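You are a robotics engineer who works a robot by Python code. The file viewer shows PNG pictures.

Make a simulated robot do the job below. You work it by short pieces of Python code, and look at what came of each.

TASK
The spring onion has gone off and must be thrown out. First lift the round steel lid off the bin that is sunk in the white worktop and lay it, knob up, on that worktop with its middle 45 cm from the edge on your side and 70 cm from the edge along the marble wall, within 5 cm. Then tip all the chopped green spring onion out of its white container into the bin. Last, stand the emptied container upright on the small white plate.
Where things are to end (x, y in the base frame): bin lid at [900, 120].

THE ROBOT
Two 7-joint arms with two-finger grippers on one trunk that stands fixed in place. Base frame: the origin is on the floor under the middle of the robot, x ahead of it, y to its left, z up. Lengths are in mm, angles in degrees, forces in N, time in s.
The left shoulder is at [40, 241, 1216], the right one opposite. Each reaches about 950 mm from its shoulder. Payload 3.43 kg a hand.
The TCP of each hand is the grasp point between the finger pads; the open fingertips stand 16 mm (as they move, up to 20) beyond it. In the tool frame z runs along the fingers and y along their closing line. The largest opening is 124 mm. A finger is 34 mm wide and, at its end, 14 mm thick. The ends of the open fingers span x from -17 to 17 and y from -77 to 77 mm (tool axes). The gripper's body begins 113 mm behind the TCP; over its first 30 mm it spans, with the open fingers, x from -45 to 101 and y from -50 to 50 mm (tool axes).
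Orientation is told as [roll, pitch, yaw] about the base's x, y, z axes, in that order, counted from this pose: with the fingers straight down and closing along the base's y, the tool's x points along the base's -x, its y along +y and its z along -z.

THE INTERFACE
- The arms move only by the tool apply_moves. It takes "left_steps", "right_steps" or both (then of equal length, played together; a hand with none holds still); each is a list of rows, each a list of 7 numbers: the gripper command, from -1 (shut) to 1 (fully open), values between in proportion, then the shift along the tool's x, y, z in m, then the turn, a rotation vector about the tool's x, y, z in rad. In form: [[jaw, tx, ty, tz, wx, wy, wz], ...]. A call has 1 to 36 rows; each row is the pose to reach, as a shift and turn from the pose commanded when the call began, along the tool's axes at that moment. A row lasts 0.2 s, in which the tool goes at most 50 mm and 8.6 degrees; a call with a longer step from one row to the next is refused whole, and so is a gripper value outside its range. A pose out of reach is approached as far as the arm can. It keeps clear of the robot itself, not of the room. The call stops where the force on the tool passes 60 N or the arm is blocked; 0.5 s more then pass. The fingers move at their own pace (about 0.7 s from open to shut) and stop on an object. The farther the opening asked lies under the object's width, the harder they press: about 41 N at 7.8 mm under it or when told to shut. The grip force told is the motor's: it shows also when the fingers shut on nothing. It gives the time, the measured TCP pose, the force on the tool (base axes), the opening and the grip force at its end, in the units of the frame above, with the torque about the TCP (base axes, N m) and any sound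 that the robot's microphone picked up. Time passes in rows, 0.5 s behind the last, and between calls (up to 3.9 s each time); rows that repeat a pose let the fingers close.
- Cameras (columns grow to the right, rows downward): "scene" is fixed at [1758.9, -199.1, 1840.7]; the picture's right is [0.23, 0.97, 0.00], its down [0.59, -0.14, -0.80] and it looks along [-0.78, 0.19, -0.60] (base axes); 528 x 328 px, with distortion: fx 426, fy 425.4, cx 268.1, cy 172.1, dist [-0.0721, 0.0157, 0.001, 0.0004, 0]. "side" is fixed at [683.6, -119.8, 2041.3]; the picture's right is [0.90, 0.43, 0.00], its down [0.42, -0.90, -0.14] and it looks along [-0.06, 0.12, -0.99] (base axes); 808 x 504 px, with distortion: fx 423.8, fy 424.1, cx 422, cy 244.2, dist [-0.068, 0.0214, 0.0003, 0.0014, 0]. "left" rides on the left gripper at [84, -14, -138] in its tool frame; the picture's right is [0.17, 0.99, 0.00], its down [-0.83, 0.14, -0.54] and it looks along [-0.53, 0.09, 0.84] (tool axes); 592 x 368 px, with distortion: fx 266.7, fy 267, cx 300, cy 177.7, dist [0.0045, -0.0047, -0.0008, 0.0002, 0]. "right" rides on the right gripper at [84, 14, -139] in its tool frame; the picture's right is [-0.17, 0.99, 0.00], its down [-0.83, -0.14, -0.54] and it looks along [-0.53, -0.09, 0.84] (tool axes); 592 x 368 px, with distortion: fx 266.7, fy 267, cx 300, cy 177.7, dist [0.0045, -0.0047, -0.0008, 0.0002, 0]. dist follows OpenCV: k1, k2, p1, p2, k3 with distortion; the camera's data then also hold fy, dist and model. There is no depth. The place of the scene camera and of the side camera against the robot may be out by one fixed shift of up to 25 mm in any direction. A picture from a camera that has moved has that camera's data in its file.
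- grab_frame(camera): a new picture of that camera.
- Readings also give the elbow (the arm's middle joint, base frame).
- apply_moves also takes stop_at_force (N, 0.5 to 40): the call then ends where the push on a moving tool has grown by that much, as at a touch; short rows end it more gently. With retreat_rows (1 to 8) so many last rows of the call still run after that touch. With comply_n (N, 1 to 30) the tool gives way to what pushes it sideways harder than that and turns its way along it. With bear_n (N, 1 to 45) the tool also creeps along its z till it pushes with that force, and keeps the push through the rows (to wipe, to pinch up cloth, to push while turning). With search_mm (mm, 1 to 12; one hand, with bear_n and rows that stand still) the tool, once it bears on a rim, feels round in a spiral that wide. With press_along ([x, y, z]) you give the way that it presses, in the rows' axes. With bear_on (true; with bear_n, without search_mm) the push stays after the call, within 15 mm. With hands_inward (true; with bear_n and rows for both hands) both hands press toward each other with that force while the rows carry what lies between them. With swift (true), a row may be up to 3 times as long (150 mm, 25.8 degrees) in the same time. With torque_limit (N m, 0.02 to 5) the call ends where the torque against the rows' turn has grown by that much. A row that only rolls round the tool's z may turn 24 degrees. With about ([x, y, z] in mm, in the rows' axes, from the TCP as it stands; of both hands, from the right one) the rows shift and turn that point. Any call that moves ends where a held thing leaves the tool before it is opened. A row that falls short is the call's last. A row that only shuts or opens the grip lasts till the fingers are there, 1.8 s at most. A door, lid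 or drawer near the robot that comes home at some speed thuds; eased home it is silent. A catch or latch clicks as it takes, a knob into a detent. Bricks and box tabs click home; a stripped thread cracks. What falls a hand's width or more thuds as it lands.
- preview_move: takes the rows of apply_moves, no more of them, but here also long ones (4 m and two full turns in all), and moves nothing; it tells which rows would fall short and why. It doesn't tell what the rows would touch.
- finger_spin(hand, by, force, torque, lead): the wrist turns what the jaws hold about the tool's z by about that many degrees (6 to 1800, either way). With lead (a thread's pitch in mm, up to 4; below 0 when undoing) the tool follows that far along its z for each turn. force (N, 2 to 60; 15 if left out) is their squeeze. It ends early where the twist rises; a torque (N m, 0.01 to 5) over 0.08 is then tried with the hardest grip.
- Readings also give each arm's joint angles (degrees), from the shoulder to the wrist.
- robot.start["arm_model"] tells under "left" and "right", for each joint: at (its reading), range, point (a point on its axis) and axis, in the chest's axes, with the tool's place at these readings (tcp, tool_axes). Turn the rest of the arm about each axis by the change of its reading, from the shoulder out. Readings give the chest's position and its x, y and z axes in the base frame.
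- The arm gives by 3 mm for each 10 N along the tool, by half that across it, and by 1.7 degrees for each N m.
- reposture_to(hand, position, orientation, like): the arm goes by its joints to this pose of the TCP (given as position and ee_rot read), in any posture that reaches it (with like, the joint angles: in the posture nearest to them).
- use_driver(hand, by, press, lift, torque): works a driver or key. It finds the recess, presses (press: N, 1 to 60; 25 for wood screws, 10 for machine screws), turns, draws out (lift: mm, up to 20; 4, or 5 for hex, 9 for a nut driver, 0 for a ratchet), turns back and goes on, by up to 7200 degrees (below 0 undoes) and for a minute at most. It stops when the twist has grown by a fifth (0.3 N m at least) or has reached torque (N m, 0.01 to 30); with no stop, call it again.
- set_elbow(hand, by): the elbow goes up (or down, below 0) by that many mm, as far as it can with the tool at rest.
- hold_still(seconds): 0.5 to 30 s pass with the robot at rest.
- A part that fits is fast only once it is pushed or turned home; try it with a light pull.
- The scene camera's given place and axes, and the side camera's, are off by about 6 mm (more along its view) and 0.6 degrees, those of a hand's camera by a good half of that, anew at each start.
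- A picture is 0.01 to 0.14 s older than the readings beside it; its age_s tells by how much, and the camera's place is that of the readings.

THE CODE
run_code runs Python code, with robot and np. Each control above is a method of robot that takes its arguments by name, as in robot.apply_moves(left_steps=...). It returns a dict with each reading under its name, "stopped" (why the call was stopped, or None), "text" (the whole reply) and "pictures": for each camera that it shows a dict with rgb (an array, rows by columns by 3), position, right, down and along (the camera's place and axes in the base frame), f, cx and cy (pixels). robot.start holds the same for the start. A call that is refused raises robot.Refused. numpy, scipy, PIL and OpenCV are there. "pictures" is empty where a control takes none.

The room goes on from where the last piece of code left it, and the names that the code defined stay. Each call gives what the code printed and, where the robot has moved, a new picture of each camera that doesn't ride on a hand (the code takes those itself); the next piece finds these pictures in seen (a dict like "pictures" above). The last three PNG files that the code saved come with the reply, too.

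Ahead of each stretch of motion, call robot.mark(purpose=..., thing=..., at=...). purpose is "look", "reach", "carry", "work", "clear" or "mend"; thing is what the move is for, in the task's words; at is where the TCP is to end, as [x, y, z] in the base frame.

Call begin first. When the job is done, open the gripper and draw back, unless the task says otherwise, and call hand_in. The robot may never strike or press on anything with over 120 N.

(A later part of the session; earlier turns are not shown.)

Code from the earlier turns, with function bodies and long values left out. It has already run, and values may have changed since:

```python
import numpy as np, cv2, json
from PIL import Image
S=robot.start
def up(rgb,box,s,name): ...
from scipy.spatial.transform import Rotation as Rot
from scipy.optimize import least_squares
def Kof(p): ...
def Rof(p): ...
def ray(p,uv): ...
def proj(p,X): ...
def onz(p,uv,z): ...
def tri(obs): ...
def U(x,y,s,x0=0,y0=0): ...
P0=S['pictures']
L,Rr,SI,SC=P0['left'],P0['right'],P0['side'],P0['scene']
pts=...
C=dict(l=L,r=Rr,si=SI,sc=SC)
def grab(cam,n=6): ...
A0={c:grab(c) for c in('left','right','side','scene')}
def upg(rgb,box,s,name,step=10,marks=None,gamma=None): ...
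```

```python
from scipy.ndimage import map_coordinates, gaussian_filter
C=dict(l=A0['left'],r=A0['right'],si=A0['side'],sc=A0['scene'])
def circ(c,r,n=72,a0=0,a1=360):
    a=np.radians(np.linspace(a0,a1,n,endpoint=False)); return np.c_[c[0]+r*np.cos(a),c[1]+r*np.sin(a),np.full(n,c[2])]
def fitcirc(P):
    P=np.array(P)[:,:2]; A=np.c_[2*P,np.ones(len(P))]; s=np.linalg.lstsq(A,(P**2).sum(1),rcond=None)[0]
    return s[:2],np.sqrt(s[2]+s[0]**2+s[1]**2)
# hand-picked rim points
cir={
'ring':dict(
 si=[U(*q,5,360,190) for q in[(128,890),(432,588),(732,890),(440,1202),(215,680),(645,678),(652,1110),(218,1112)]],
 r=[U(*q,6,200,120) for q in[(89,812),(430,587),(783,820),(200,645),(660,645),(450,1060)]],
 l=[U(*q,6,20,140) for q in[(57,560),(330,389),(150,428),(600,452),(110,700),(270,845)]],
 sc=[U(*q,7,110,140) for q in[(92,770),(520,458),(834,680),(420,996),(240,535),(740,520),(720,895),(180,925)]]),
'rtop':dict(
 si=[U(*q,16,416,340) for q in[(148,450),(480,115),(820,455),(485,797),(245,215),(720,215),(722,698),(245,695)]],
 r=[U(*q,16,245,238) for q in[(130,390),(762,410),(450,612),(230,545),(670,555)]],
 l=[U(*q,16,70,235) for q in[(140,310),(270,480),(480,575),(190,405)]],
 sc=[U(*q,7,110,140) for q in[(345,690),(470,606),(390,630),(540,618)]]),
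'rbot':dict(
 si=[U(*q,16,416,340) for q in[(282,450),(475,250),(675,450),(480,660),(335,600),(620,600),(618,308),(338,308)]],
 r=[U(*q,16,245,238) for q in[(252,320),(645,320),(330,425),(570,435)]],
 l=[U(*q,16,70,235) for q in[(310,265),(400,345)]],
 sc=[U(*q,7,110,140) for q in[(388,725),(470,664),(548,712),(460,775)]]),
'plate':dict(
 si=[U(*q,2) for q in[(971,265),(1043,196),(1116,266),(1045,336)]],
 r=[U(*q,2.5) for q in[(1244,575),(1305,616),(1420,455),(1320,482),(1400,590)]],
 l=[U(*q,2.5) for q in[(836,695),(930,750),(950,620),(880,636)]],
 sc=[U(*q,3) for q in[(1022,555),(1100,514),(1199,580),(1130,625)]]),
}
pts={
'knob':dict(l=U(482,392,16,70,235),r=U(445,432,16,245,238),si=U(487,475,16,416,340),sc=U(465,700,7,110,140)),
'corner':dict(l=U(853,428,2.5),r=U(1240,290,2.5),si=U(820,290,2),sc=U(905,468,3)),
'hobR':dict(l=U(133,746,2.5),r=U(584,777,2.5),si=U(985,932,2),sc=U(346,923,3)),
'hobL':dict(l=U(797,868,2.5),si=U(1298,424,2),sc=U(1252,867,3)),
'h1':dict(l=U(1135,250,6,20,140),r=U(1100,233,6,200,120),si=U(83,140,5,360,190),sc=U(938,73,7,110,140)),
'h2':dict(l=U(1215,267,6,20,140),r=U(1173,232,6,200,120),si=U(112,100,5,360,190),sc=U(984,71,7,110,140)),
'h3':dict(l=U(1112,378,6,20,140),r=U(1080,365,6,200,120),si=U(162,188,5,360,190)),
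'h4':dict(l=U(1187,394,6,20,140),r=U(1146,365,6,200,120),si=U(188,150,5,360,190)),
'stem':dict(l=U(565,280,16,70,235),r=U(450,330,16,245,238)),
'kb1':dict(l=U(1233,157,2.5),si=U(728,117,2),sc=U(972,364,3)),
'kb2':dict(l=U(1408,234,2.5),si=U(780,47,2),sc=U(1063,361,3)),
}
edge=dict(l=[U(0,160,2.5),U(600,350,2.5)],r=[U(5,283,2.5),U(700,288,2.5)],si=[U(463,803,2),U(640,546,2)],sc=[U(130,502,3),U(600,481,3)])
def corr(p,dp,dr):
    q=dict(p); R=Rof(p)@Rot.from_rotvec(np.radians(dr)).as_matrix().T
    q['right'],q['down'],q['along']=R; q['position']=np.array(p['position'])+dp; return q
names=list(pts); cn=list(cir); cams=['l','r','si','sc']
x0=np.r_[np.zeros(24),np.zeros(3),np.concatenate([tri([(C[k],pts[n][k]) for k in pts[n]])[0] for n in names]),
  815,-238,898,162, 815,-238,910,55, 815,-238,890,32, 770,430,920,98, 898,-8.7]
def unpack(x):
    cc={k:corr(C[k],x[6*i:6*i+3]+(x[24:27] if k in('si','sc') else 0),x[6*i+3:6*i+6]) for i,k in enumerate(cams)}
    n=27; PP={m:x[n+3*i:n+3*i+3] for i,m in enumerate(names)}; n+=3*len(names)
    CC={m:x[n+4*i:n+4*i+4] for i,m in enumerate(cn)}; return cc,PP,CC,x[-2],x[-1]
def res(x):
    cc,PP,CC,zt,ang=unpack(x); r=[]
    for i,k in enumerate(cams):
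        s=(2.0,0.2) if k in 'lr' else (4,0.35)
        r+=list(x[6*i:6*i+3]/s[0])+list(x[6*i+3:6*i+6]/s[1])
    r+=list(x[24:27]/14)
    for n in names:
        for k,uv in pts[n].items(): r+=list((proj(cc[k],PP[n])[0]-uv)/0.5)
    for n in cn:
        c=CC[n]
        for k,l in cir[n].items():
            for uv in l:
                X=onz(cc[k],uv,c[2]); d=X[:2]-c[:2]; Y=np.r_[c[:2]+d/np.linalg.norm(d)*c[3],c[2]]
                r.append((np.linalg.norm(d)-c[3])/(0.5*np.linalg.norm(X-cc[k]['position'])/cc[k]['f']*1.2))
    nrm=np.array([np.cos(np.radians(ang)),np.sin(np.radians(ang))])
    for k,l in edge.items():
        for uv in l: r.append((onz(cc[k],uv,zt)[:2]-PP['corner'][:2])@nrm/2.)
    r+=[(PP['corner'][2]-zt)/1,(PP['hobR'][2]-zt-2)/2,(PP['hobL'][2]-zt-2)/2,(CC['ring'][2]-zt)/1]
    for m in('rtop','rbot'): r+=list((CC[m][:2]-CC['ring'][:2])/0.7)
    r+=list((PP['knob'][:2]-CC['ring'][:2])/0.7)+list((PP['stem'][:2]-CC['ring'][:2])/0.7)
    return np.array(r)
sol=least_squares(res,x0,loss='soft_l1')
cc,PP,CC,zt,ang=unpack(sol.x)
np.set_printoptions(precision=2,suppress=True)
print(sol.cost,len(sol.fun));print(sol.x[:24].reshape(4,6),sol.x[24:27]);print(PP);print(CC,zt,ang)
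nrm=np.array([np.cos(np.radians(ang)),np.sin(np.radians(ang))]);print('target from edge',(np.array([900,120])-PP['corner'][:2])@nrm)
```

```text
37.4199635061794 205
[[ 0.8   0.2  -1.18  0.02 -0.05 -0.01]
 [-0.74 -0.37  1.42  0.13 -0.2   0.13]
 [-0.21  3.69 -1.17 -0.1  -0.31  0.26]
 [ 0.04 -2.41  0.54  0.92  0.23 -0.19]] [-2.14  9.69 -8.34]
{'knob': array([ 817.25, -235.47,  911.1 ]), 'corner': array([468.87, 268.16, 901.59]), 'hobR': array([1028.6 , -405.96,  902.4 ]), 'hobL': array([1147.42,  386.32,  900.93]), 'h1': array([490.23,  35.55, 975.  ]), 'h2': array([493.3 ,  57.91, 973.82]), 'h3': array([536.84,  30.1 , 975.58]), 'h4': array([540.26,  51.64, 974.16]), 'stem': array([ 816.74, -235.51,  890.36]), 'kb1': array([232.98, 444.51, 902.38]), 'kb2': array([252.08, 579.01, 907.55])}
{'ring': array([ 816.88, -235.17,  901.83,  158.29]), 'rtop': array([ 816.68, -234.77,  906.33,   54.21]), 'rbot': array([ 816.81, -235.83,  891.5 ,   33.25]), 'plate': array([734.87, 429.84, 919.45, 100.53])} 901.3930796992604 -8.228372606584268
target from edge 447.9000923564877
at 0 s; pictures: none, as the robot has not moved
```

```python
R0=np.diag([-1.,1,-1])
def RfromRPY(rpy): return Rot.from_euler('xyz',rpy,degrees=True).as_matrix()@R0
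def RPY(R): return Rot.from_matrix(R@R0.T).as_euler('xyz',degrees=True)
def Rtool(tilt,yaw,top=False,roll=0):
    R=Rot.from_euler('z',yaw,degrees=True).as_matrix()@Rot.from_euler('y',-tilt,degrees=True).as_matrix()@R0
    return R@Rot.from_euler('z',(180 if top else 0)+roll,degrees=True).as_matrix()
cmd={h:(np.array(S[h+'_position'],float),RfromRPY(S[h+'_ee_rot'])) for h in('left','right')}
def row(h,p,R,jaw,base=None):
    p0,Rc=base or cmd[h]
    return [float(jaw)]+list(map(float,Rc.T@(np.array(p)-p0)/1000))+list(map(float,Rot.from_matrix(Rc.T@R).as_rotvec()))
# container corners
for n,uv in dict(a=(245,102),b=(482,275),c=(380,416),d=(136,240),e=(360,175),f=(260,335),g=(440,345),h=(178,170)).items():
    print(n,onz(cc['si'],U(*uv,5,360,190),975))
print('sieve rim bottom',tri([(cc['si'],U(835,866,2)),(cc['sc'],U(345,730,3))]))
print('leg foot',onz(cc['si'],U(697,812,2),901),onz(cc['r'],U(375,542,2.5),901))
print('leg ring',tri([(cc['si'],U(657,868,2)),(cc['sc'],U(286,457,3)),(cc['r'],U(222,770,2.5))]))
print('wood corner',tri([(cc['si'],U(605,918,2)),(cc['sc'],U(280,156,3))]))
print('left leg foot',onz(cc['si'],U(1100,212,2),901),onz(cc['sc'],U(1222,585,3),901))
print('left wood corner',tri([(cc['si'],U(1163,188,2)),(cc['sc'],U(1210,423,3))]))
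print('left wood corner far',tri([(cc['si'],U(1568,452,2)),(cc['sc'],U(1470,850,3))]))
print('left handle tip',tri([(cc['si'],U(1405,162,2)),(cc['sc'],U(1275,225,3))]))
for top in(True,):
  for tilt in(55,60,65):
    R=Rtool(tilt,22.8,top); R1=Rtool(tilt,0,top)
    Rm=Rtool(30,0,False,roll=90)
    for sgn in(90,-90):
        Rm=Rtool(30,0,False,roll=sgn)
        rows=[row('right',[550,-200,1120],Rm,0),row('right',[817,-235,915],R1,0),row('right',[817,-235,990],R1,0),row('right',[900,120,928],R,0)]
        try:
            r=robot.preview_move(right_steps=rows); print(tilt,sgn,r['text'])
        except robot.Refused as e: print(e)
```

```text
a [555.57  86.74 975.  ]
b [701.82  58.61 975.  ]
c [685.97 -27.68 975.  ]
d [537.   -0.9 975. ]
e [624.52  78.08 975.  ]
f [614.35 -17.09 975.  ]
g [697.82  17.45 975.  ]
h [540.32  40.44 975.  ]
sieve rim bottom (array([ 817.42, -409.3 ,  926.89]), [1.690973465192496, 1.6909734651923227])
leg foot [ 630.46 -431.45  901.  ] [ 616.26 -498.57  901.  ]
leg ring (array([ 615.78, -449.94, 1130.56]), [19.543651918689314, 14.62189999262134, 32.963950506230134])
wood corner (array([ 628.88, -374.78, 1430.09]), [3.5515123306692216, 3.551512330669255])
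left leg foot [776.12 548.59 901.  ] [775.04 555.97 901.  ]
left wood corner (array([ 808.2 ,  463.22, 1154.35]), [2.596363212016156, 2.596363212016239])
left wood corner far (array([1334.24,  384.9 , 1149.71]), [1.363448192797727, 1.3634481927978646])
left handle tip (array([ 934.14,  394.17, 1427.91]), [1.6847345319527547, 1.6847345319533364])
55 90 right hand would fall short: row 2, 3, 4 (row 2: joint 3, 7 at its end (1 is at the shoulder); short by 182.0 mm and 144.0 degrees; no clear posture reaches the last pose from here)
55 -90 right hand would fall short: row 1, 2, 3, 4 (row 1: joint 7 at its end (1 is at the shoulder); short by 171.0 mm and 56.0 degrees; no clear posture reaches the last pose from here)
60 90 right hand would fall short: row 2, 3, 4 (row 2: joint 3, 7 at its end (1 is at the shoulder); short by 177.0 mm and 141.0 degrees; no clear posture reaches the last pose from here)
60 -90 right hand would fall short: row 1, 2, 3, 4 (row 1: joint 7 at its end (1 is at the shoulder); short by 171.0 mm and 56.0 degrees; no clear posture reaches the last pose from here)
65 90 right hand would fall short: row 2, 3, 4 (row 2: joint 3, 7 at its end (1 is at the shoulder); short by 171.0 mm and 135.0 degrees; no clear posture reaches the last pose from here)
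65 -90 right hand would fall short: row 1, 2, 3, 4 (row 1: joint 7 at its end (1 is at the shoulder); short by 171.0 mm and 56.0 degrees; no clear posture reaches the last pose from here)
at 0 s; pictures: scene, side
```

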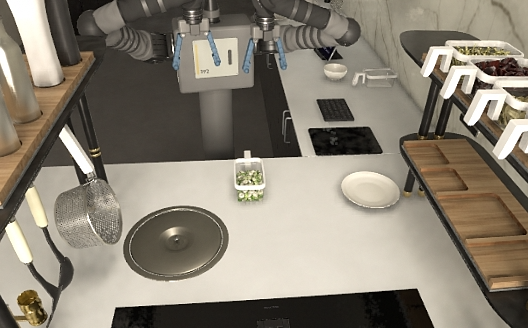

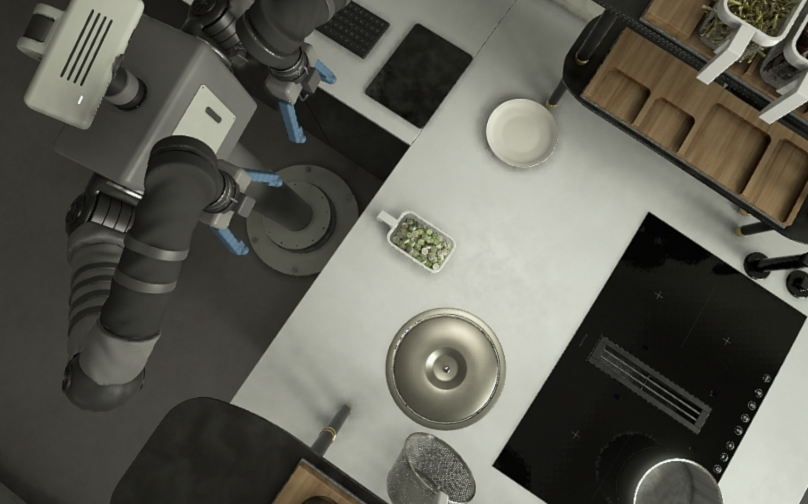

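```python
AM=S['arm_model']; CH=np.array(S['chest position'])
def FK(h,q,full=False):
    m=AM[h]; R=np.eye(3); t=np.zeros(3); pts_=[]; ax=[]
    for i in range(7):
        a=np.array(m['axis'][i]);a=a/np.linalg.norm(a); p=np.array(m['point'][i])
        pts_.append(R@p+t+CH); ax.append(R@a)
        Ri=Rot.from_rotvec(a*np.radians(q[i]-m['at'][i])).as_matrix()
        t=R@(p-Ri@p)+t; R=R@Ri
    T=np.array(m['tool_axes']).T; Uu,_,Vt=np.linalg.svd(T); T=Uu@Vt
    p=R@np.array(m['tcp'])+t+CH
    return (p,R@T,np.array(pts_),np.array(ax)) if full else (p,R@T)
def IK(h,p,R,q0,w=0.002,margin=2):
    lo,hi=np.array(AM[h]['range']).T
    def f(q):
        pp,RR=FK(h,q); return np.r_[pp-p,Rot.from_matrix(RR@R.T).as_rotvec()*300,w*(q-q0)]
    s=least_squares(f,np.clip(q0,lo+margin+.01,hi-margin-.01),bounds=(lo+margin,hi-margin))
    return s.x,np.linalg.norm(s.fun[:3]),np.degrees(np.linalg.norm(s.fun[3:6])/300)
np.set_printoptions(precision=1,suppress=True,linewidth=160)
q0={h:np.array(AM[h]['at']) for h in AM}
for q4 in(2,6,10,15,20,30):
    q=q0['right'].copy();q[3]=q4; _,_,pp,_=FK('right',q,True); print(q4,np.linalg.norm(pp[5]-pp[1]))
rng=np.random.default_rng(0)
def allsol(h,p,R,n=30):
    lo,hi=np.array(AM[h]['range']).T; out=[]
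    for i in range(n):
        q,e,a=IK(h,np.array(p,float),R,rng.uniform(lo,hi),w=0.0005)
        if e<1 and a<.5: out.append(np.r_[q,FK(h,q,True)[2][3]])
    return np.array(sorted(out,key=lambda r:r[2]))
print('camera up, 60');print(allsol('right',[817,-235,912],Rtool(60,0,True)))
print('camera under, 35');print(allsol('right',[817,-235,912],Rtool(35,0,False)))
```

```text
2 700.0471781163938
6 701.3756275677221
10 701.8514998928475
15 701.2466140927954
20 699.3099004025828
30 691.4583833464199
camera up, 60
[[  79.9   34.2 -103.3   75.    31.2  -45.8  -82.   354.3 -422.2 1152.4]
 [  43.3   21.   -33.8   75.    25.   -58.2 -132.   298.2 -356.3  980.1]
 [  42.5   19.7  -31.5   75.    24.4  -58.5 -134.   296.6 -349.8  975.3]
 [  40.1   15.5  -24.    75.    22.6  -59.3 -140.5  291.9 -326.8  961.5]
 [  36.7   -2.7    2.6   75.   162.    60.4  -18.6  284.1 -225.9  941. ]
 [  37.    -6.     7.4   75.   160.5   60.2  -23.2  284.6 -207.2  943.1]
 [  40.9  -18.6   26.8   75.     6.4  -58.3  170.   291.9 -138.1  968.3]
 [  42.3  -21.    31.1   75.     5.1  -57.7  165.9  294.4 -125.2  976.8]
 [  42.4  -21.    31.2   75.   154.3   57.7  -44.9  294.5 -125.3  976.8]
 [  42.4  -21.    31.2   75.   154.3   57.7  -44.9  294.5 -125.3  976.8]]
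camera under, 35
[[ 102.7   15.7 -145.    57.   -81.    32.3 -145.8  394.8 -323.5 1269.4]
 [  96.4   21.8 -126.2   57.  -102.3   43.1 -146.3  389.8 -354.2 1236.4]
 [  96.4   21.8 -126.2   57.   100.   -43.1   56.1  389.8 -354.4 1236.4]
 [  95.8   22.2 -124.8   57.  -103.7   43.9 -146.6  389.4 -356.  1233.6]
 [  90.9   24.7 -112.6   57.    91.8  -50.6   57.1  385.5 -368.4 1209. ]
 [  86.7   25.9 -103.1   57.    86.9  -55.6   57.1  382.3 -374.2 1189.2]
 [  85.9   26.1 -101.4   57.    86.   -56.5   57.   381.7 -374.9 1185.4]
 [  65.5   22.1  -54.7   57.    63.2  -77.7   50.1  365.6 -355.5 1087.6]
 [  60.6   17.8  -40.7   57.    55.3  -82.8   45.9  361.3 -334.3 1062. ]
 [  54.4    5.9  -12.9   57.    36.4  -89.5   34.1  355.1 -272.  1028.2]
 [  54.2    4.9  -11.    57.   162.    89.7  160.2  355.  -267.  1027.1]
 [  54.2    4.9  -11.    57.   162.    89.7  160.2  355.  -267.  1027.1]
 [  53.7    0.5   -2.1   57.    27.8  -90.3   28.3  354.2 -243.2 1024.1]
 [  56.   -12.    23.2   57.     6.1  -87.4   12.9  355.8 -177.3 1038. ]
 [  59.3  -17.5   36.6   57.   126.3   83.7  136.5  358.5 -148.7 1056.4]
 [  62.6  -21.    46.7   57.   120.3   80.2  133.3  361.1 -131.4 1073.6]
 [  99.   -21.   133.3   57.    74.3   38.6  127.   389.6 -131.4 1249.4]
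 [  99.   -21.   133.3   57.    74.3   38.6  127.   389.6 -131.4 1249.4]
 [ 101.5  -18.5  141.    57.   -94.7  -34.2  -33.1  391.9 -144.1 1262.6]
 [ 102.7  -17.   145.    57.   -99.8  -31.9  -32.5  393.  -151.6 1268.9]]
at 0 s; pictures: none, as the robot has not moved
```

```python
def IKfix(h,p,R,q0,j,val):
    def f(q):
        pp,RR=FK(h,q); return np.r_[pp-p,Rot.from_matrix(RR@R.T).as_rotvec()*300,(q[j]-val)*3]
    s=least_squares(f,q0); q=s.x; q[4:]=(q[4:]+180)%360-180
    return q,np.linalg.norm(s.fun)
for yaw in(-15,0,15):
    print('yaw',yaw)
    for j3 in(-140,-120,-100,-80,-60):
        o=[]
        for br in([-130,45,40],[30,-45,-80]):
            q,e=IKfix('right',np.array([809,-235,916.]),Rtool(63,yaw,True),np.array([80,30,j3,70]+br,float),2,j3); o.append(q)
        print(o[0],o[1][4:],FK('right',q,True)[2][3],round(e,1))
print('target')
for hh in(850,880,890):
  for j3 in(-140,-120,-100,-80,-60):
    o=[]
    for br in([-90,15,10],[90,-15,-160]):
        q,e=IKfix('right',np.array([40+hh*.922,-241+hh*.3875,930.]),Rtool(63,22.8,True),np.array([80,-10,j3,30]+br,float),2,j3); o.append(q)
    print(hh,o[0],o[1][4:],FK('right',q,True)[2][3],round(e,1))
print('handle end',tri([(cc['l'],U(1205,108,6,20,140)),(cc['r'],U(1055,112,6,200,120))]),tri([(cc['l'],U(1268,122,6,20,140)),(cc['r'],U(1112,105,6,200,120))]))
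w=onz(cc['l'],U(1437,615,2.5),901);print('wall',w,(w[:2]-[900,120])@np.array([-nrm[1],nrm[0]]))
for uv in[(400,795),(340,830),(460,805),(280,900),(225,1000)]: print('shelf',onz(cc['si'],U(*uv,2),1410))
for uv in[(1127,160),(1135,115),(1170,55),(1160,205)]: print('lshelf',onz(cc['si'],U(*uv,2),1135))
upg(A0['scene']['rgb'],(410,35,528,165),8,'a.png')
upg(A0['scene']['rgb'],(345,55,405,95),16,'b.png',gamma=1.5)
```

```text
yaw -15
[  98.    17.9 -140.    75.3 -168.5   58.2  108.4] [ 42.6 -58.2 -40.5] [ 395.  -335.2 1241.6] 0.0
[  88.4   25.5 -120.    75.3 -176.9   64.5   91.7] [ 38.1 -64.5 -53.3] [ 382.2 -374.7 1190.5] 0.0
[  77.2   29.1 -100.    75.3  174.9   68.7   77.1] [ 32.6 -68.7 -65.2] [ 365.9 -392.9 1136.1] 0.0
[ 65.5  29.1 -80.   75.3 167.1  71.1  63.5] [ 26.4 -71.1 -77.2] [ 347.5 -392.9 1081.7] 0.0
[ 54.3  25.5 -60.   75.3 159.2  71.8  50. ] [ 19.1 -71.8 -90.2] [ 327.5 -374.7 1028.6] 0.0
yaw 0
[  98.6   25.2 -140.    78.4  179.5   42.5  114.7] [ 21.5 -42.5 -43.3] [ 380.2 -379.4 1243.1] 0.0
[  88.6   32.6 -120.    78.4 -179.7   45.4   93.9] [ 23.9 -45.4 -62.5] [ 363.3 -415.8 1192.5] 0.0
[  77.1   36.  -100.    78.4  179.7   48.2   76.3] [ 24.9 -48.2 -78.5] [ 345.6 -432.2 1140.3] 0.0
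[ 65.1  36.  -80.   78.4 178.2  50.8  60.1] [ 24.9 -50.8 -93.2] [ 327.8 -432.2 1088.2] 0.0
[ 53.5  32.6 -60.   78.4 175.8  53.3  43.8] [  24.   -53.3 -108. ] [ 309.7 -415.8 1036.2] 0.0
yaw 15
[  98.1   30.3 -140.    75.7  159.1   24.1  132.2] [ -8.8 -24.  -35.6] [ 366.9 -409.2 1238. ] 0.0
[  88.4   37.1 -120.    75.7  177.2   22.6   99. ] [  8.6 -22.6 -69.5] [ 348.4 -440.9 1191.6] 0.0
[  77.2   40.3 -100.    75.7 -168.5   24.8   69.5] [ 24.1 -24.8 -97.9] [ 331.1 -455.  1144.1] 0.0
[  65.5   40.3  -80.    75.7 -160.3   29.2   45.5] [  34.6  -29.2 -119.6] [ 315.  -455.  1096.4] 0.0
[  54.2   37.1  -60.    75.7 -157.2   35.2   24.8] [  40.8  -35.1 -137.2] [ 299.9 -440.9 1048.2] 0.0
target
850 [  93.6   -6.7 -140.    52.3 -163.3   23.3  112. ] [ 28.5 -23.3 -56.2] [ 402.7 -178.8 1214.8] 0.0
850 [  86.4   -0.7 -120.    52.3 -161.5   28.4   85.8] [ 32.9 -28.3 -79.8] [ 404.8 -210.3 1177.3] 0.0
850 [  77.8    2.5 -100.    52.3 -164.    33.4   64.2] [ 33.  -33.4 -98.8] [ 398.4 -226.6 1133. ] 0.0
850 [  68.8    2.5  -80.    52.3 -169.    37.9   45.1] [  30.5  -37.9 -115.5] [ 384.9 -226.6 1088. ] 0.0
850 [  60.2   -0.7  -60.    52.3 -175.4   41.6   27.1] [  26.1  -41.6 -131.4] [ 365.8 -210.3 1047.5] 0.0
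880 [  88.1  -11.5 -140.    36.  -143.4   14.7   95.3] [ 44.  -14.7 -77.3] [ 394.5 -149.1 1180.3] 0.0
880 [  83.2   -7.4 -120.    36.  -145.2   20.    73.2] [ 44.8 -20.  -96.7] [ 395.9 -167.8 1157.5] 0.0
880 [  77.2   -5.2 -100.    36.  -151.2   24.9   55.3] [  41.4  -24.9 -112.1] [ 392.3 -177.8 1130.2] 0.0
880 [  70.9   -5.2  -80.    36.  -159.1   29.2   39.3] [  35.8  -29.2 -125.8] [ 384.3 -177.8 1102.2] 0.0
880 [  64.9   -7.4  -60.    36.  -167.8   32.6   24.3] [  28.8  -32.6 -139.1] [ 372.9 -167.8 1077.1] 0.0
890 [  85.1  -13.9 -140.    27.5 -124.6   11.5   77.2] [ 61.1 -11.5 -97. ] [ 387.9 -133.9 1161.8] 0.0
890 [  81.3  -10.8 -120.    27.5 -132.4   16.5   61.4] [  55.9  -16.5 -110.2] [ 388.8 -146.2 1146.6] 0.0
890 [  76.7   -9.2 -100.    27.5 -141.9   21.1   47.5] [  48.7  -21.1 -121.8] [ 386.4 -152.8 1128.4] 0.0
890 [  71.8   -9.2  -80.    27.5 -152.2   24.9   34.4] [  40.4  -24.9 -133. ] [ 381.1 -152.8 1109.6] 0.0
890 [  67.2  -10.8  -60.    27.5 -162.7   28.    21.7] [  31.5  -27.9 -144.1] [ 373.6 -146.2 1092.8] 0.0
handle end (array([481.2,  38.2, 908.2]), [0.06952013398654502, 0.06952013398648312]) (array([482.5,  57.4, 906.9]), [0.4424175993450289, 0.44241759934500197])
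wall [559.7 870.2 901. ] 693.8084970635124
shelf [ 454.3 -371.  1410. ]
shelf [ 426.1 -412.9 1410. ]
shelf [ 497.4 -357.2 1410. ]
shelf [ 409.8 -476.2 1410. ]
shelf [ 407.2 -554.8 1410. ]
lshelf [ 759.9  486.  1135. ]
lshelf [ 746.8  542.7 1135. ]
lshelf [ 754.9  633.8 1135. ]
lshelf [ 815.   451.8 1135. ]
at 0 s; pictures: a.png, b.png
```

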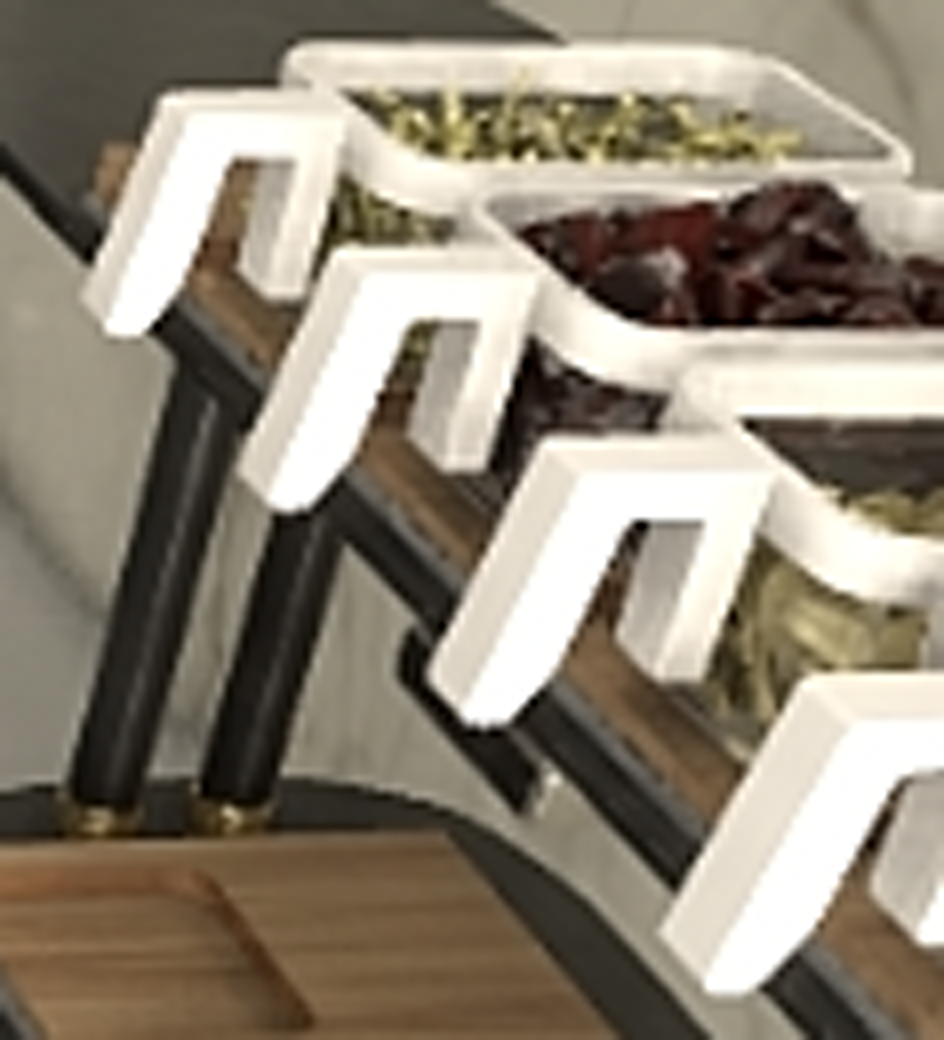

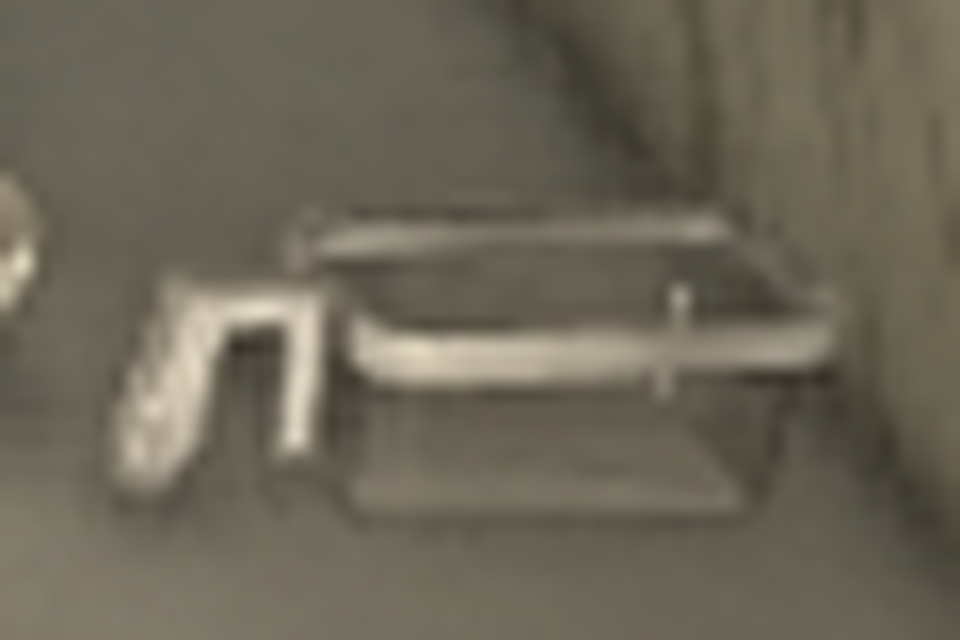

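```python
def simjoint(h,qa,qb,n=10):
    pa=FK(h,qa)[0];pb=FK(h,qb)[0]; d=(pb-pa)/np.linalg.norm(pb-pa)
    for s in np.linspace(0,1,n+1):
        q=qa+(qb-qa)*s; p,R,pp,_=FK(h,q,True)
        t=np.clip((p-pa)@d,0,np.linalg.norm(pb-pa))
        print(round(s,1),'tcp',p,'wr',pp[5],'el',pp[3],'z',np.round(R[:,2]*10),'off',round(np.linalg.norm(p-pa-t*d)))
for j3 in(-110,-90):
    qR,e=IKfix('right',np.array([700,-235,1040.]),Rtool(63,3,True),np.array([80,30,j3,90,25,-50,-80.]),2,j3)
    print('R',qR,e); simjoint('right',q0['right'],qR)
for j3 in(-90,-70,-50):
    qL,e=IKfix('left',np.array([490,50,1060.]),Rtool(76,-8.2,True),np.array([70,45,j3,125,20,-85,-80.]),2,j3)
    print('L',qL,e); simjoint('left',q0['left'],qL)
```

```text
R [  97.4   51.1 -110.   111.4   38.9  -63.   -73.8] 4.699246349995322e-13
0.0 tcp [ 327.5  -94.2 1255.2] wr [ 327.7  -94.7 1500.2] el [ 308.4 -413.  1400.1] z [ -0.   0. -10.] off 0
0.1 tcp [ 331.   -55.2 1236.1] wr [ 357.8 -104.7 1474.5] el [ 312.6 -423.1 1383.5] z [ -1.   2. -10.] off 44
0.2 tcp [ 332.1  -10.6 1231.4] wr [ 385.5 -116.1 1446. ] el [ 315.6 -433.1 1366.6] z [-2.  4. -9.] off 87
0.3 tcp [ 342.9   32.3 1243.1] wr [ 410.4 -128.7 1414.9] el [ 317.2 -443.1 1349.7] z [-3.  7. -7.] off 128
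0.4 tcp [ 374.3   65.  1264.9] wr [ 432.1 -142.6 1381.5] el [ 317.6 -452.8 1332.8] z [-2.  8. -5.] off 166
0.5 tcp [ 431.1   78.7 1284.4] wr [ 450.4 -157.7 1346. ] el [ 316.7 -462.5 1316. ] z [-1. 10. -3.] off 203
0.6 tcp [ 508.3   66.4 1286.8] wr [ 464.9 -173.8 1308.9] el [ 314.4 -472.  1299.5] z [ 2. 10. -1.] off 229
0.7 tcp [ 591.8   24.7 1261.2] wr [ 475.6 -190.8 1270.4] el [ 310.8 -481.3 1283.3] z [ 5.  9. -0.] off 229
0.8 tcp [ 662.2  -44.7 1205. ] wr [ 482.  -208.7 1231.1] el [ 306.  -490.4 1267.5] z [ 7.  7. -1.] off 191
0.9 tcp [ 701.6 -134.8 1126.2] wr [ 484.2 -227.3 1191.2] el [ 300.  -499.4 1252.2] z [ 9.  4. -3.] off 112
1.0 tcp [ 700. -235. 1040.] wr [ 482.  -246.5 1151.3] el [ 292.7 -508.1 1237.6] z [ 9.  0. -5.] off 0
R [ 81.7  52.8 -90.  111.4  40.8 -67.9 -84.1] 3.0483887878344693e-13
0.0 tcp [ 327.5  -94.2 1255.2] wr [ 327.7  -94.7 1500.2] el [ 308.4 -413.  1400.1] z [ -0.   0. -10.] off 0
0.1 tcp [ 329.2  -50.9 1239.1] wr [ 358.2 -107.8 1475.7] el [ 316.  -424.2 1376.6] z [ -1.   2. -10.] off 46
0.2 tcp [ 328.4   -3.1 1241.4] wr [ 386.1 -121.5 1447.9] el [ 321.3 -435.3 1352.8] z [-2.  5. -8.] off 92
0.3 tcp [ 338.4   40.3 1263. ] wr [ 411.2 -135.7 1417.2] el [ 324.2 -446.1 1328.9] z [-3.  7. -6.] off 135
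0.4 tcp [ 371.6   69.9 1295.8] wr [ 432.9 -150.3 1383.9] el [ 324.8 -456.7 1305.2] z [-3.  9. -4.] off 175
0.5 tcp [ 432.4   77.6 1323.6] wr [ 451.1 -165.4 1348.4] el [ 323.2 -467.  1282. ] z [-1. 10. -1.] off 213
0.6 tcp [ 514.5   58.4 1328.9] wr [ 465.6 -180.9 1311. ] el [ 319.4 -477.  1259.5] z [ 2. 10.  1.] off 242
0.7 tcp [ 601.6   11.8 1299.3] wr [ 476.  -196.8 1272.1] el [ 313.4 -486.8 1237.8] z [5. 9. 1.] off 243
0.8 tcp [ 672.2  -58.3 1233.1] wr [ 482.3 -213.1 1232.2] el [ 305.5 -496.3 1217.2] z [8. 6. 0.] off 201
0.9 tcp [ 708.  -143.8 1140.5] wr [ 484.3 -229.6 1191.8] el [ 295.7 -505.5 1198. ] z [ 9.  4. -2.] off 117
1.0 tcp [ 700. -235. 1040.] wr [ 482.  -246.5 1151.2] el [ 284.3 -514.4 1180.2] z [ 9.  0. -5.] off 0
L [  65.8   31.3  -90.   143.    36.8 -130.1  -48.8] 5.202654891475128e-13
0.0 tcp [ 303.4  154.7 1210.3] wr [ 303.4  154.7 1455.3] el [ 312.9  462.4 1325.2] z [  0.  -0. -10.] off 0
0.1 tcp [ 298.3   85.9 1181.1] wr [ 318.6  142.8 1418.5] el [ 324.9  456.7 1304.1] z [ -1.  -2. -10.] off 63
0.2 tcp [ 268.5   10.3 1176.9] wr [ 328.9  131.9 1380.8] el [ 335.   451.  1281.8] z [-2. -5. -8.] off 143
0.3 tcp [ 238.7  -56.5 1205. ] wr [ 334.4  122.  1342.9] el [ 343.3  445.2 1258.3] z [-4. -7. -6.] off 217
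0.4 tcp [ 236.6 -105.1 1253.8] wr [ 335.1  113.2 1305.3] el [ 349.5  439.5 1234.1] z [-4. -9. -2.] off 270
0.5 tcp [ 276.  -131.6 1296. ] wr [ 331.2  105.6 1268.7] el [ 353.6  433.7 1209.1] z [ -2. -10.   1.] off 297
0.6 tcp [ 347.7 -134.4 1304. ] wr [ 323.    99.  1233.8] el [ 355.5  427.8 1183.5] z [  1. -10.   3.] off 293
0.7 tcp [ 425.  -113.1 1266.1] wr [ 310.8   93.6 1200.9] el [ 355.2  422.  1157.7] z [ 5. -8.  3.] off 252
0.8 tcp [ 480.2  -69.4 1194.3] wr [ 295.    89.3 1170.6] el [ 352.7  416.2 1131.8] z [ 8. -6.  1.] off 176
0.9 tcp [ 499.8  -10.3 1116.4] wr [ 276.2   86.1 1143.3] el [ 347.8  410.4 1106. ] z [ 9. -4. -1.] off 83
1.0 tcp [ 490.   50. 1060.] wr [ 254.7   83.9 1119.3] el [ 340.8  404.5 1080.6] z [10. -1. -2.] off 0
L [  43.8   27.9  -70.   143.    23.1 -121.6  -74.6] 2.727315405682271e-10
0.0 tcp [ 303.4  154.7 1210.3] wr [ 303.4  154.7 1455.3] el [ 312.9  462.4 1325.2] z [  0.  -0. -10.] off 0
0.1 tcp [ 300.    83.9 1180. ] wr [ 320.6  144.3 1416.5] el [ 328.8  455.3 1294.3] z [ -1.  -2. -10.] off 64
0.2 tcp [ 271.1    7.2 1176.9] wr [ 332.1  134.7 1377. ] el [ 340.9  448.1 1261.3] z [-2. -5. -8.] off 144
0.3 tcp [ 240.4  -58.2 1208.5] wr [ 338.1  125.7 1337.5] el [ 349.   440.7 1226.4] z [-4. -8. -5.] off 218
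0.4 tcp [ 235.3 -101.8 1263.7] wr [ 338.7  117.5 1298.9] el [ 352.9  433.3 1190.4] z [-4. -9. -1.] off 270
0.5 tcp [ 270.9 -120.4 1315.7] wr [ 334.4  110.  1261.9] el [ 352.3  425.7 1153.7] z [-3. -9.  2.] off 295
0.6 tcp [ 340.8 -116.1 1335. ] wr [ 325.4  103.3 1227. ] el [ 347.2  418.  1116.8] z [ 1. -9.  4.] off 294
0.7 tcp [ 420.4  -92.8 1305.5] wr [ 312.4   97.3 1195. ] el [ 337.5  410.3 1080.4] z [ 4. -8.  5.] off 260
0.8 tcp [ 480.6  -54.3 1232.9] wr [ 295.8   92.1 1166.1] el [ 323.3  402.4 1045.1] z [ 8. -6.  3.] off 192
0.9 tcp [ 503.4   -4.6 1141.2] wr [ 276.4   87.6 1140.8] el [ 304.8  394.4 1011.3] z [ 9. -4.  0.] off 98
1.0 tcp [ 490.   50. 1060.] wr [ 254.7   83.9 1119.3] el [282.  386.4 979.8] z [10. -1. -2.] off 0
L [  21.2   15.6  -50.   143.     8.2 -106.8 -106.7] 5.64403554132346e-13
0.0 tcp [ 303.4  154.7 1210.3] wr [ 303.4  154.7 1455.3] el [ 312.9  462.4 1325.2] z [  0.  -0. -10.] off 0
0.1 tcp [ 298.6   79.9 1177.8] wr [ 321.4  141.3 1413.8] el [ 335.6  449.2 1284.6] z [ -1.  -3. -10.] off 68
0.2 tcp [ 266.4    1.1 1174.2] wr [ 332.8  129.4 1372.1] el [ 351.5  435.6 1239.6] z [-3. -5. -8.] off 152
0.3 tcp [ 230.1  -63.7 1208.3] wr [ 337.9  118.9 1331. ] el [ 359.8  421.7 1191.4] z [-4. -7. -5.] off 228
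0.4 tcp [ 217.8 -103.  1270.3] wr [ 337.4  109.8 1291.7] el [ 359.8  407.4 1141.4] z [-5. -9. -1.] off 278
0.5 tcp [ 247.2 -113.9 1333.5] wr [ 331.7  102.1 1254.8] el [ 351.3  392.8 1091.1] z [-3. -9.  3.] off 301
0.6 tcp [ 315.7 -101.1 1366.4] wr [ 321.9   95.8 1220.8] el [ 334.2  378.  1042. ] z [-0. -8.  6.] off 299
0.7 tcp [ 400.9  -72.4 1347.6] wr [ 308.5   90.9 1190.1] el [308.7 362.9 995.8] z [ 4. -7.  6.] off 271
0.8 tcp [ 472.   -35.2 1276. ] wr [ 292.4   87.4 1163. ] el [275.5 347.5 953.9] z [ 7. -5.  5.] off 209
0.9 tcp [ 504.1    6.1 1170.3] wr [ 274.2   85.  1139.4] el [235.4 332.  917.6] z [ 9. -3.  1.] off 114
1.0 tcp [ 490.   50. 1060.] wr [ 254.7   83.9 1119.3] el [189.4 316.3 888.2] z [10. -1. -2.] off 0
at 0 s; pictures: none, as the robot has not moved
```

```python
from scipy.spatial.transform import Slerp
from scipy.interpolate import PchipInterpolator, CubicSpline
def sm(s): return s*s*(3-2*s)
def pv(**kw):
    try:
        r=robot.preview_move(**kw); return r['text'].split('\n')[0] if False else r['text']
    except robot.Refused as e: return 'REF '+str(e)
K=np.array([817,-235.3,911.])
def pathR(yaw,tilt,n=12):
    out=[]
    pa=cmd['right'][0]; Rg=Rtool(tilt,yaw,True); pb=K-Rg[:,2]*70+[0,0,25]
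    for i in range(1,n+1):
        s=i/n
        out.append((pa+(pb-pa)*s,Rtool(tilt*s,1.7+(yaw-1.7)*s,False,roll=180*s)))
    out.append((K-Rg[:,2]*10,Rg)); out.append((K-Rg[:,2]*10+[0,20,50],Rg))
    return out
for yaw in(15,22,28):
  for tilt in(58,63):
    P=pathR(yaw,tilt); Rg=Rtool(tilt,22.8,True)
    P+=[(np.array([850,-60,975.]),Rg)]
    for hh in(860,875,885,890,895): P+=[(np.array([40+hh*.922,-241+hh*.3875,930.]),Rg)]
    print(yaw,tilt,pv(right_steps=[row('right',p,R,0) for p,R in P]))
r=robot.preview_move(right_steps=[row('right',p,R,0) for p,R in P[:5]]);print({k:v for k,v in r.items() if k!='pictures'})
```

```text
15 58 right hand would fall short: row 20 (row 20: the arm is stretched; short by 4.0 mm and 0.0 degrees; no clear posture reaches the last pose from here)
15 63 every row is in reach
22 58 right hand would fall short: row 20 (row 20: the arm is stretched; short by 4.0 mm and 0.0 degrees; no clear posture reaches the last pose from here)
22 63 every row is in reach
28 58 right hand would fall short: row 20 (row 20: the arm is stretched; short by 4.0 mm and 0.0 degrees; no clear posture reaches the last pose from here)
28 63 every row is in reach
{'stopped': None, 'text': 'every row is in reach', 'every row is in reach': ''}
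at 0 s; pictures: scene, side
```

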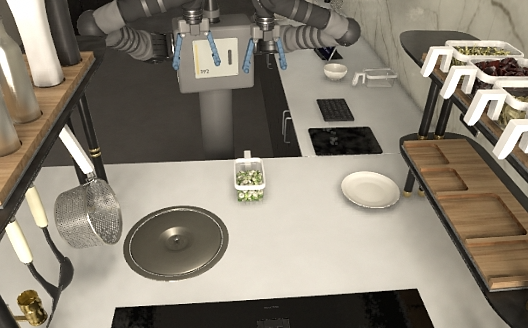

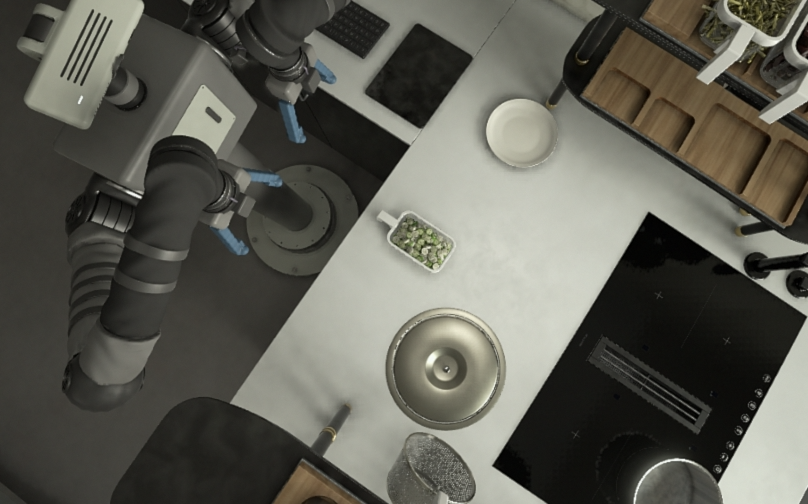

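```python
Hg=np.array([508,44.5,960.])
def pathL(tilt,top,n=12,sgn=-1,yawdip=0):
    pa=cmd['left'][0]; pb=Hg+[-10,0,55]; out=[]
    for i in range(1,n+1):
        s=i/n
        out.append((pa+(pb-pa)*s,Rtool(tilt*s,1.8-10*s+yawdip*np.sin(np.pi*s),False,roll=(sgn*180*s if top else 0))))
    out.append((Hg,out[-1][1])); return out
for tilt,top in((76,True),(65,True),(55,True),(65,False),(55,False),(45,False)):
    P=pathL(tilt,top); print(tilt,top,pv(left_steps=[row('left',p,R,0) for p,R in P]))
for tilt in(65,67):
    P=pathR(22,tilt); Rg=Rtool(tilt,22.8,True)
    P+=[(np.array([850,-60,975.]),Rg)]
    for hh in(860,885,890,895,898,901,904): P+=[(np.array([40+hh*.922,-241+hh*.3875,930.]),Rg)]
    print(tilt,pv(right_steps=[row('right',p,R,0) for p,R in P]))
print('left handle 76 top');print(allsol('left',Hg,Rtool(76,-8.2,True),40))
```

```text
76 True left hand would fall short: row 6, 7, 8, 9, 10, 11, 12, 13 (row 6: joint 4 at its end (1 is at the shoulder); short by 18.0 mm and 12.0 degrees; another posture of the arm reaches the last pose)
65 True left hand would fall short: row 8, 9, 10, 11, 12, 13 (row 8: joint 4 at its end (1 is at the shoulder); short by 17.0 mm and 12.0 degrees; another posture of the arm reaches the last pose)
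55 True left hand would fall short: row 12, 13 (row 12: joint 3, 5 at its end (1 is at the shoulder); short by 5.0 mm and 3.0 degrees; another posture of the arm reaches the last pose)
65 False left hand would fall short: row 8, 9, 10, 11, 12, 13 (row 8: joint 4 at its end (1 is at the shoulder); short by 22.0 mm and 5.0 degrees; another posture of the arm reaches the last pose)
55 False left hand would fall short: row 12, 13 (row 12: joint 5 at its end (1 is at the shoulder); short by 9.0 mm and 2.0 degrees; another posture of the arm reaches the last pose)
45 False every row is in reach
65 right hand would fall short: row 16, 22 (row 16: joint 5 at its end (1 is at the shoulder); short by 48.0 mm and 0.0 degrees; no clear posture reaches the last pose from here)
67 right hand would fall short: row 16, 17, 18, 22 (row 16: joint 5 at its end (1 is at the shoulder); short by 111.0 mm and 0.0 degrees; no clear posture reaches the last pose from here)
left handle 76 top
[[ 103.9    3.3 -145.   131.6   52.2 -127.7   12.8  402.7  244.1 1278.8]
 [  66.7   30.4 -107.2  131.6   20.7 -118.7  -41.1  341.1  400.5 1076.6]
 [  65.8   30.6 -106.2  131.6  120.2  118.2   58.   338.5  401.8 1072.4]
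 [  54.3   32.4  -94.6  131.6   12.3 -112.2  -55.6  303.6  411.2 1023.5]
 [  43.5   32.3  -83.7  131.6    5.9 -106.1  -67.5  267.6  410.4  981.4]
 [  42.    32.1  -82.2  131.6    5.1 -105.2  -69.1  262.4  409.7  976. ]
 [  41.2   32.   -81.4  131.6    4.6 -104.7  -70.   259.5  409.1  973. ]
 [  41.1   32.   -81.3  131.6    4.5 -104.6  -70.1  259.1  409.1  972.6]
 [  39.6   31.8  -79.7  131.6    3.7 -103.7  -71.7  253.6  408.   967.1]
 [  34.6   30.8  -74.7  131.6  118.9  100.6   40.6  234.8  402.9  948.9]
 [  29.7   29.5  -69.7  131.6   -1.6  -97.3  -83.   215.2  395.8  931.7]
 [  23.8   27.2  -63.7  131.6  119.9   93.    34.3  189.8  383.8  911.6]
 [  12.3   20.6  -52.1  131.6  122.1   83.6   26.3  134.2  347.   876.4]
 [   5.2   14.6  -44.8  131.6  -12.2  -76.7 -116.7   95.5  312.3  859.3]
 [  -0.7    8.1  -38.8  131.6  127.6   70.3   13.4   60.5  273.5  850.1]
 [ -17.3  -21.   -21.3  131.6  147.9   50.1  -22.4  -32.4   99.1  884.5]]
at 0 s; pictures: scene, side
```

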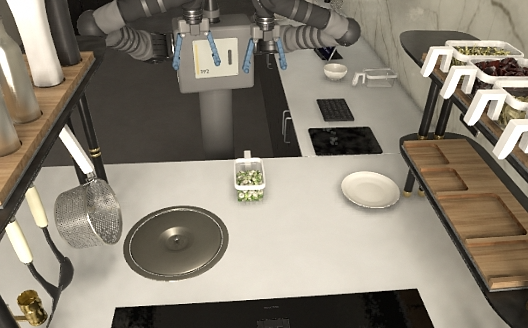

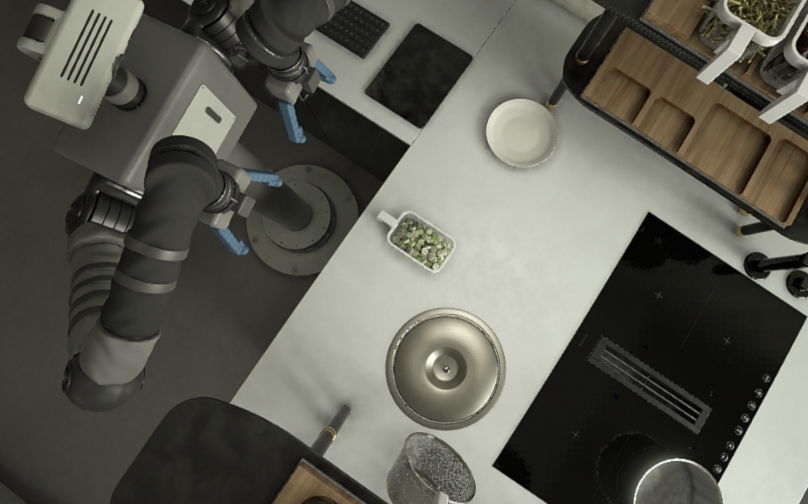

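```python
upg(A0['scene']['rgb'],(45,165,135,255),10,'a.png')
upg(A0['side']['rgb'],(375,415,490,504),9,'b.png')
obs_sc=[U(*q,3) for q in[(290,535),(330,560),(360,620),(367,680),(345,730),(310,722),(275,680),(258,620),(262,565)]]
obs_si=[U(*q,2) for q in[(835,866),(880,878),(925,920),(950,965),(935,1000),(815,885),(820,925),(850,965)]]
def c3(x,n=180):
    nn=Rot.from_euler('zy',[0,0]).apply([0,1,0]); Rr_=Rot.from_euler('xz',x[4:6],degrees=True).as_matrix()
    a=np.linspace(0,2*np.pi,n); return x[:3]+x[3]*(np.outer(np.cos(a),Rr_[:,0])+np.outer(np.sin(a),Rr_[:,2]))
def f(x):
    P=c3(x,720); r=[]
    for k,o in(('sc',obs_sc),('si',obs_si)):
        uv=proj(cc[k],P); r+=[np.min(np.linalg.norm(uv-u,axis=1)) for u in o]
    return r
best=min((least_squares(f,[870,-430,1020,100,a,b],diff_step=1e-3) for a in(10,25) for b in(-30,0,30)),key=lambda s:s.cost)
print(best.cost,best.x); P=c3(best.x,25); print(np.c_[P,np.linalg.norm(P[:,:2]-K[:2],axis=1)])
```

```text
1.5917024095490453 [ 869.9 -399.5 1097.    86.5   16.5   -9.3]
[[ 955.3 -413.5 1097.   225.6]
 [ 951.4 -419.3 1118.5  227.8]
 [ 941.9 -423.7 1138.5  226.1]
 [ 927.5 -426.5 1155.7  220.8]
 [ 909.2 -427.5 1168.9  213.1]
 [ 888.2 -426.5 1177.2  204. ]
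 [ 866.  -423.7 1180.   194.7]
 [ 844.  -419.3 1177.2  185.9]
 [ 823.8 -413.5 1168.9  178.3]
 [ 806.7 -406.7 1155.7  171.8]
 [ 794.  -399.5 1138.5  165.8]
 [ 786.4 -392.3 1118.5  159.9]
 [ 784.5 -385.5 1097.   153.7]
 [ 788.5 -379.7 1075.5  147.2]
 [ 797.9 -375.3 1055.5  141.3]
 [ 812.3 -372.5 1038.3  137.3]
 [ 830.7 -371.5 1025.1  136.9]
 [ 851.7 -372.5 1016.8  141.5]
 [ 873.9 -375.3 1014.   151.1]
 [ 895.9 -379.7 1016.8  164.5]
 [ 916.1 -385.5 1025.1  179.9]
 [ 933.1 -392.2 1038.3  195.2]
 [ 945.9 -399.5 1055.5  208.7]
 [ 953.5 -406.7 1075.5  219.1]
 [ 955.3 -413.5 1097.   225.6]]
at 0 s; pictures: a.png, b.png
```

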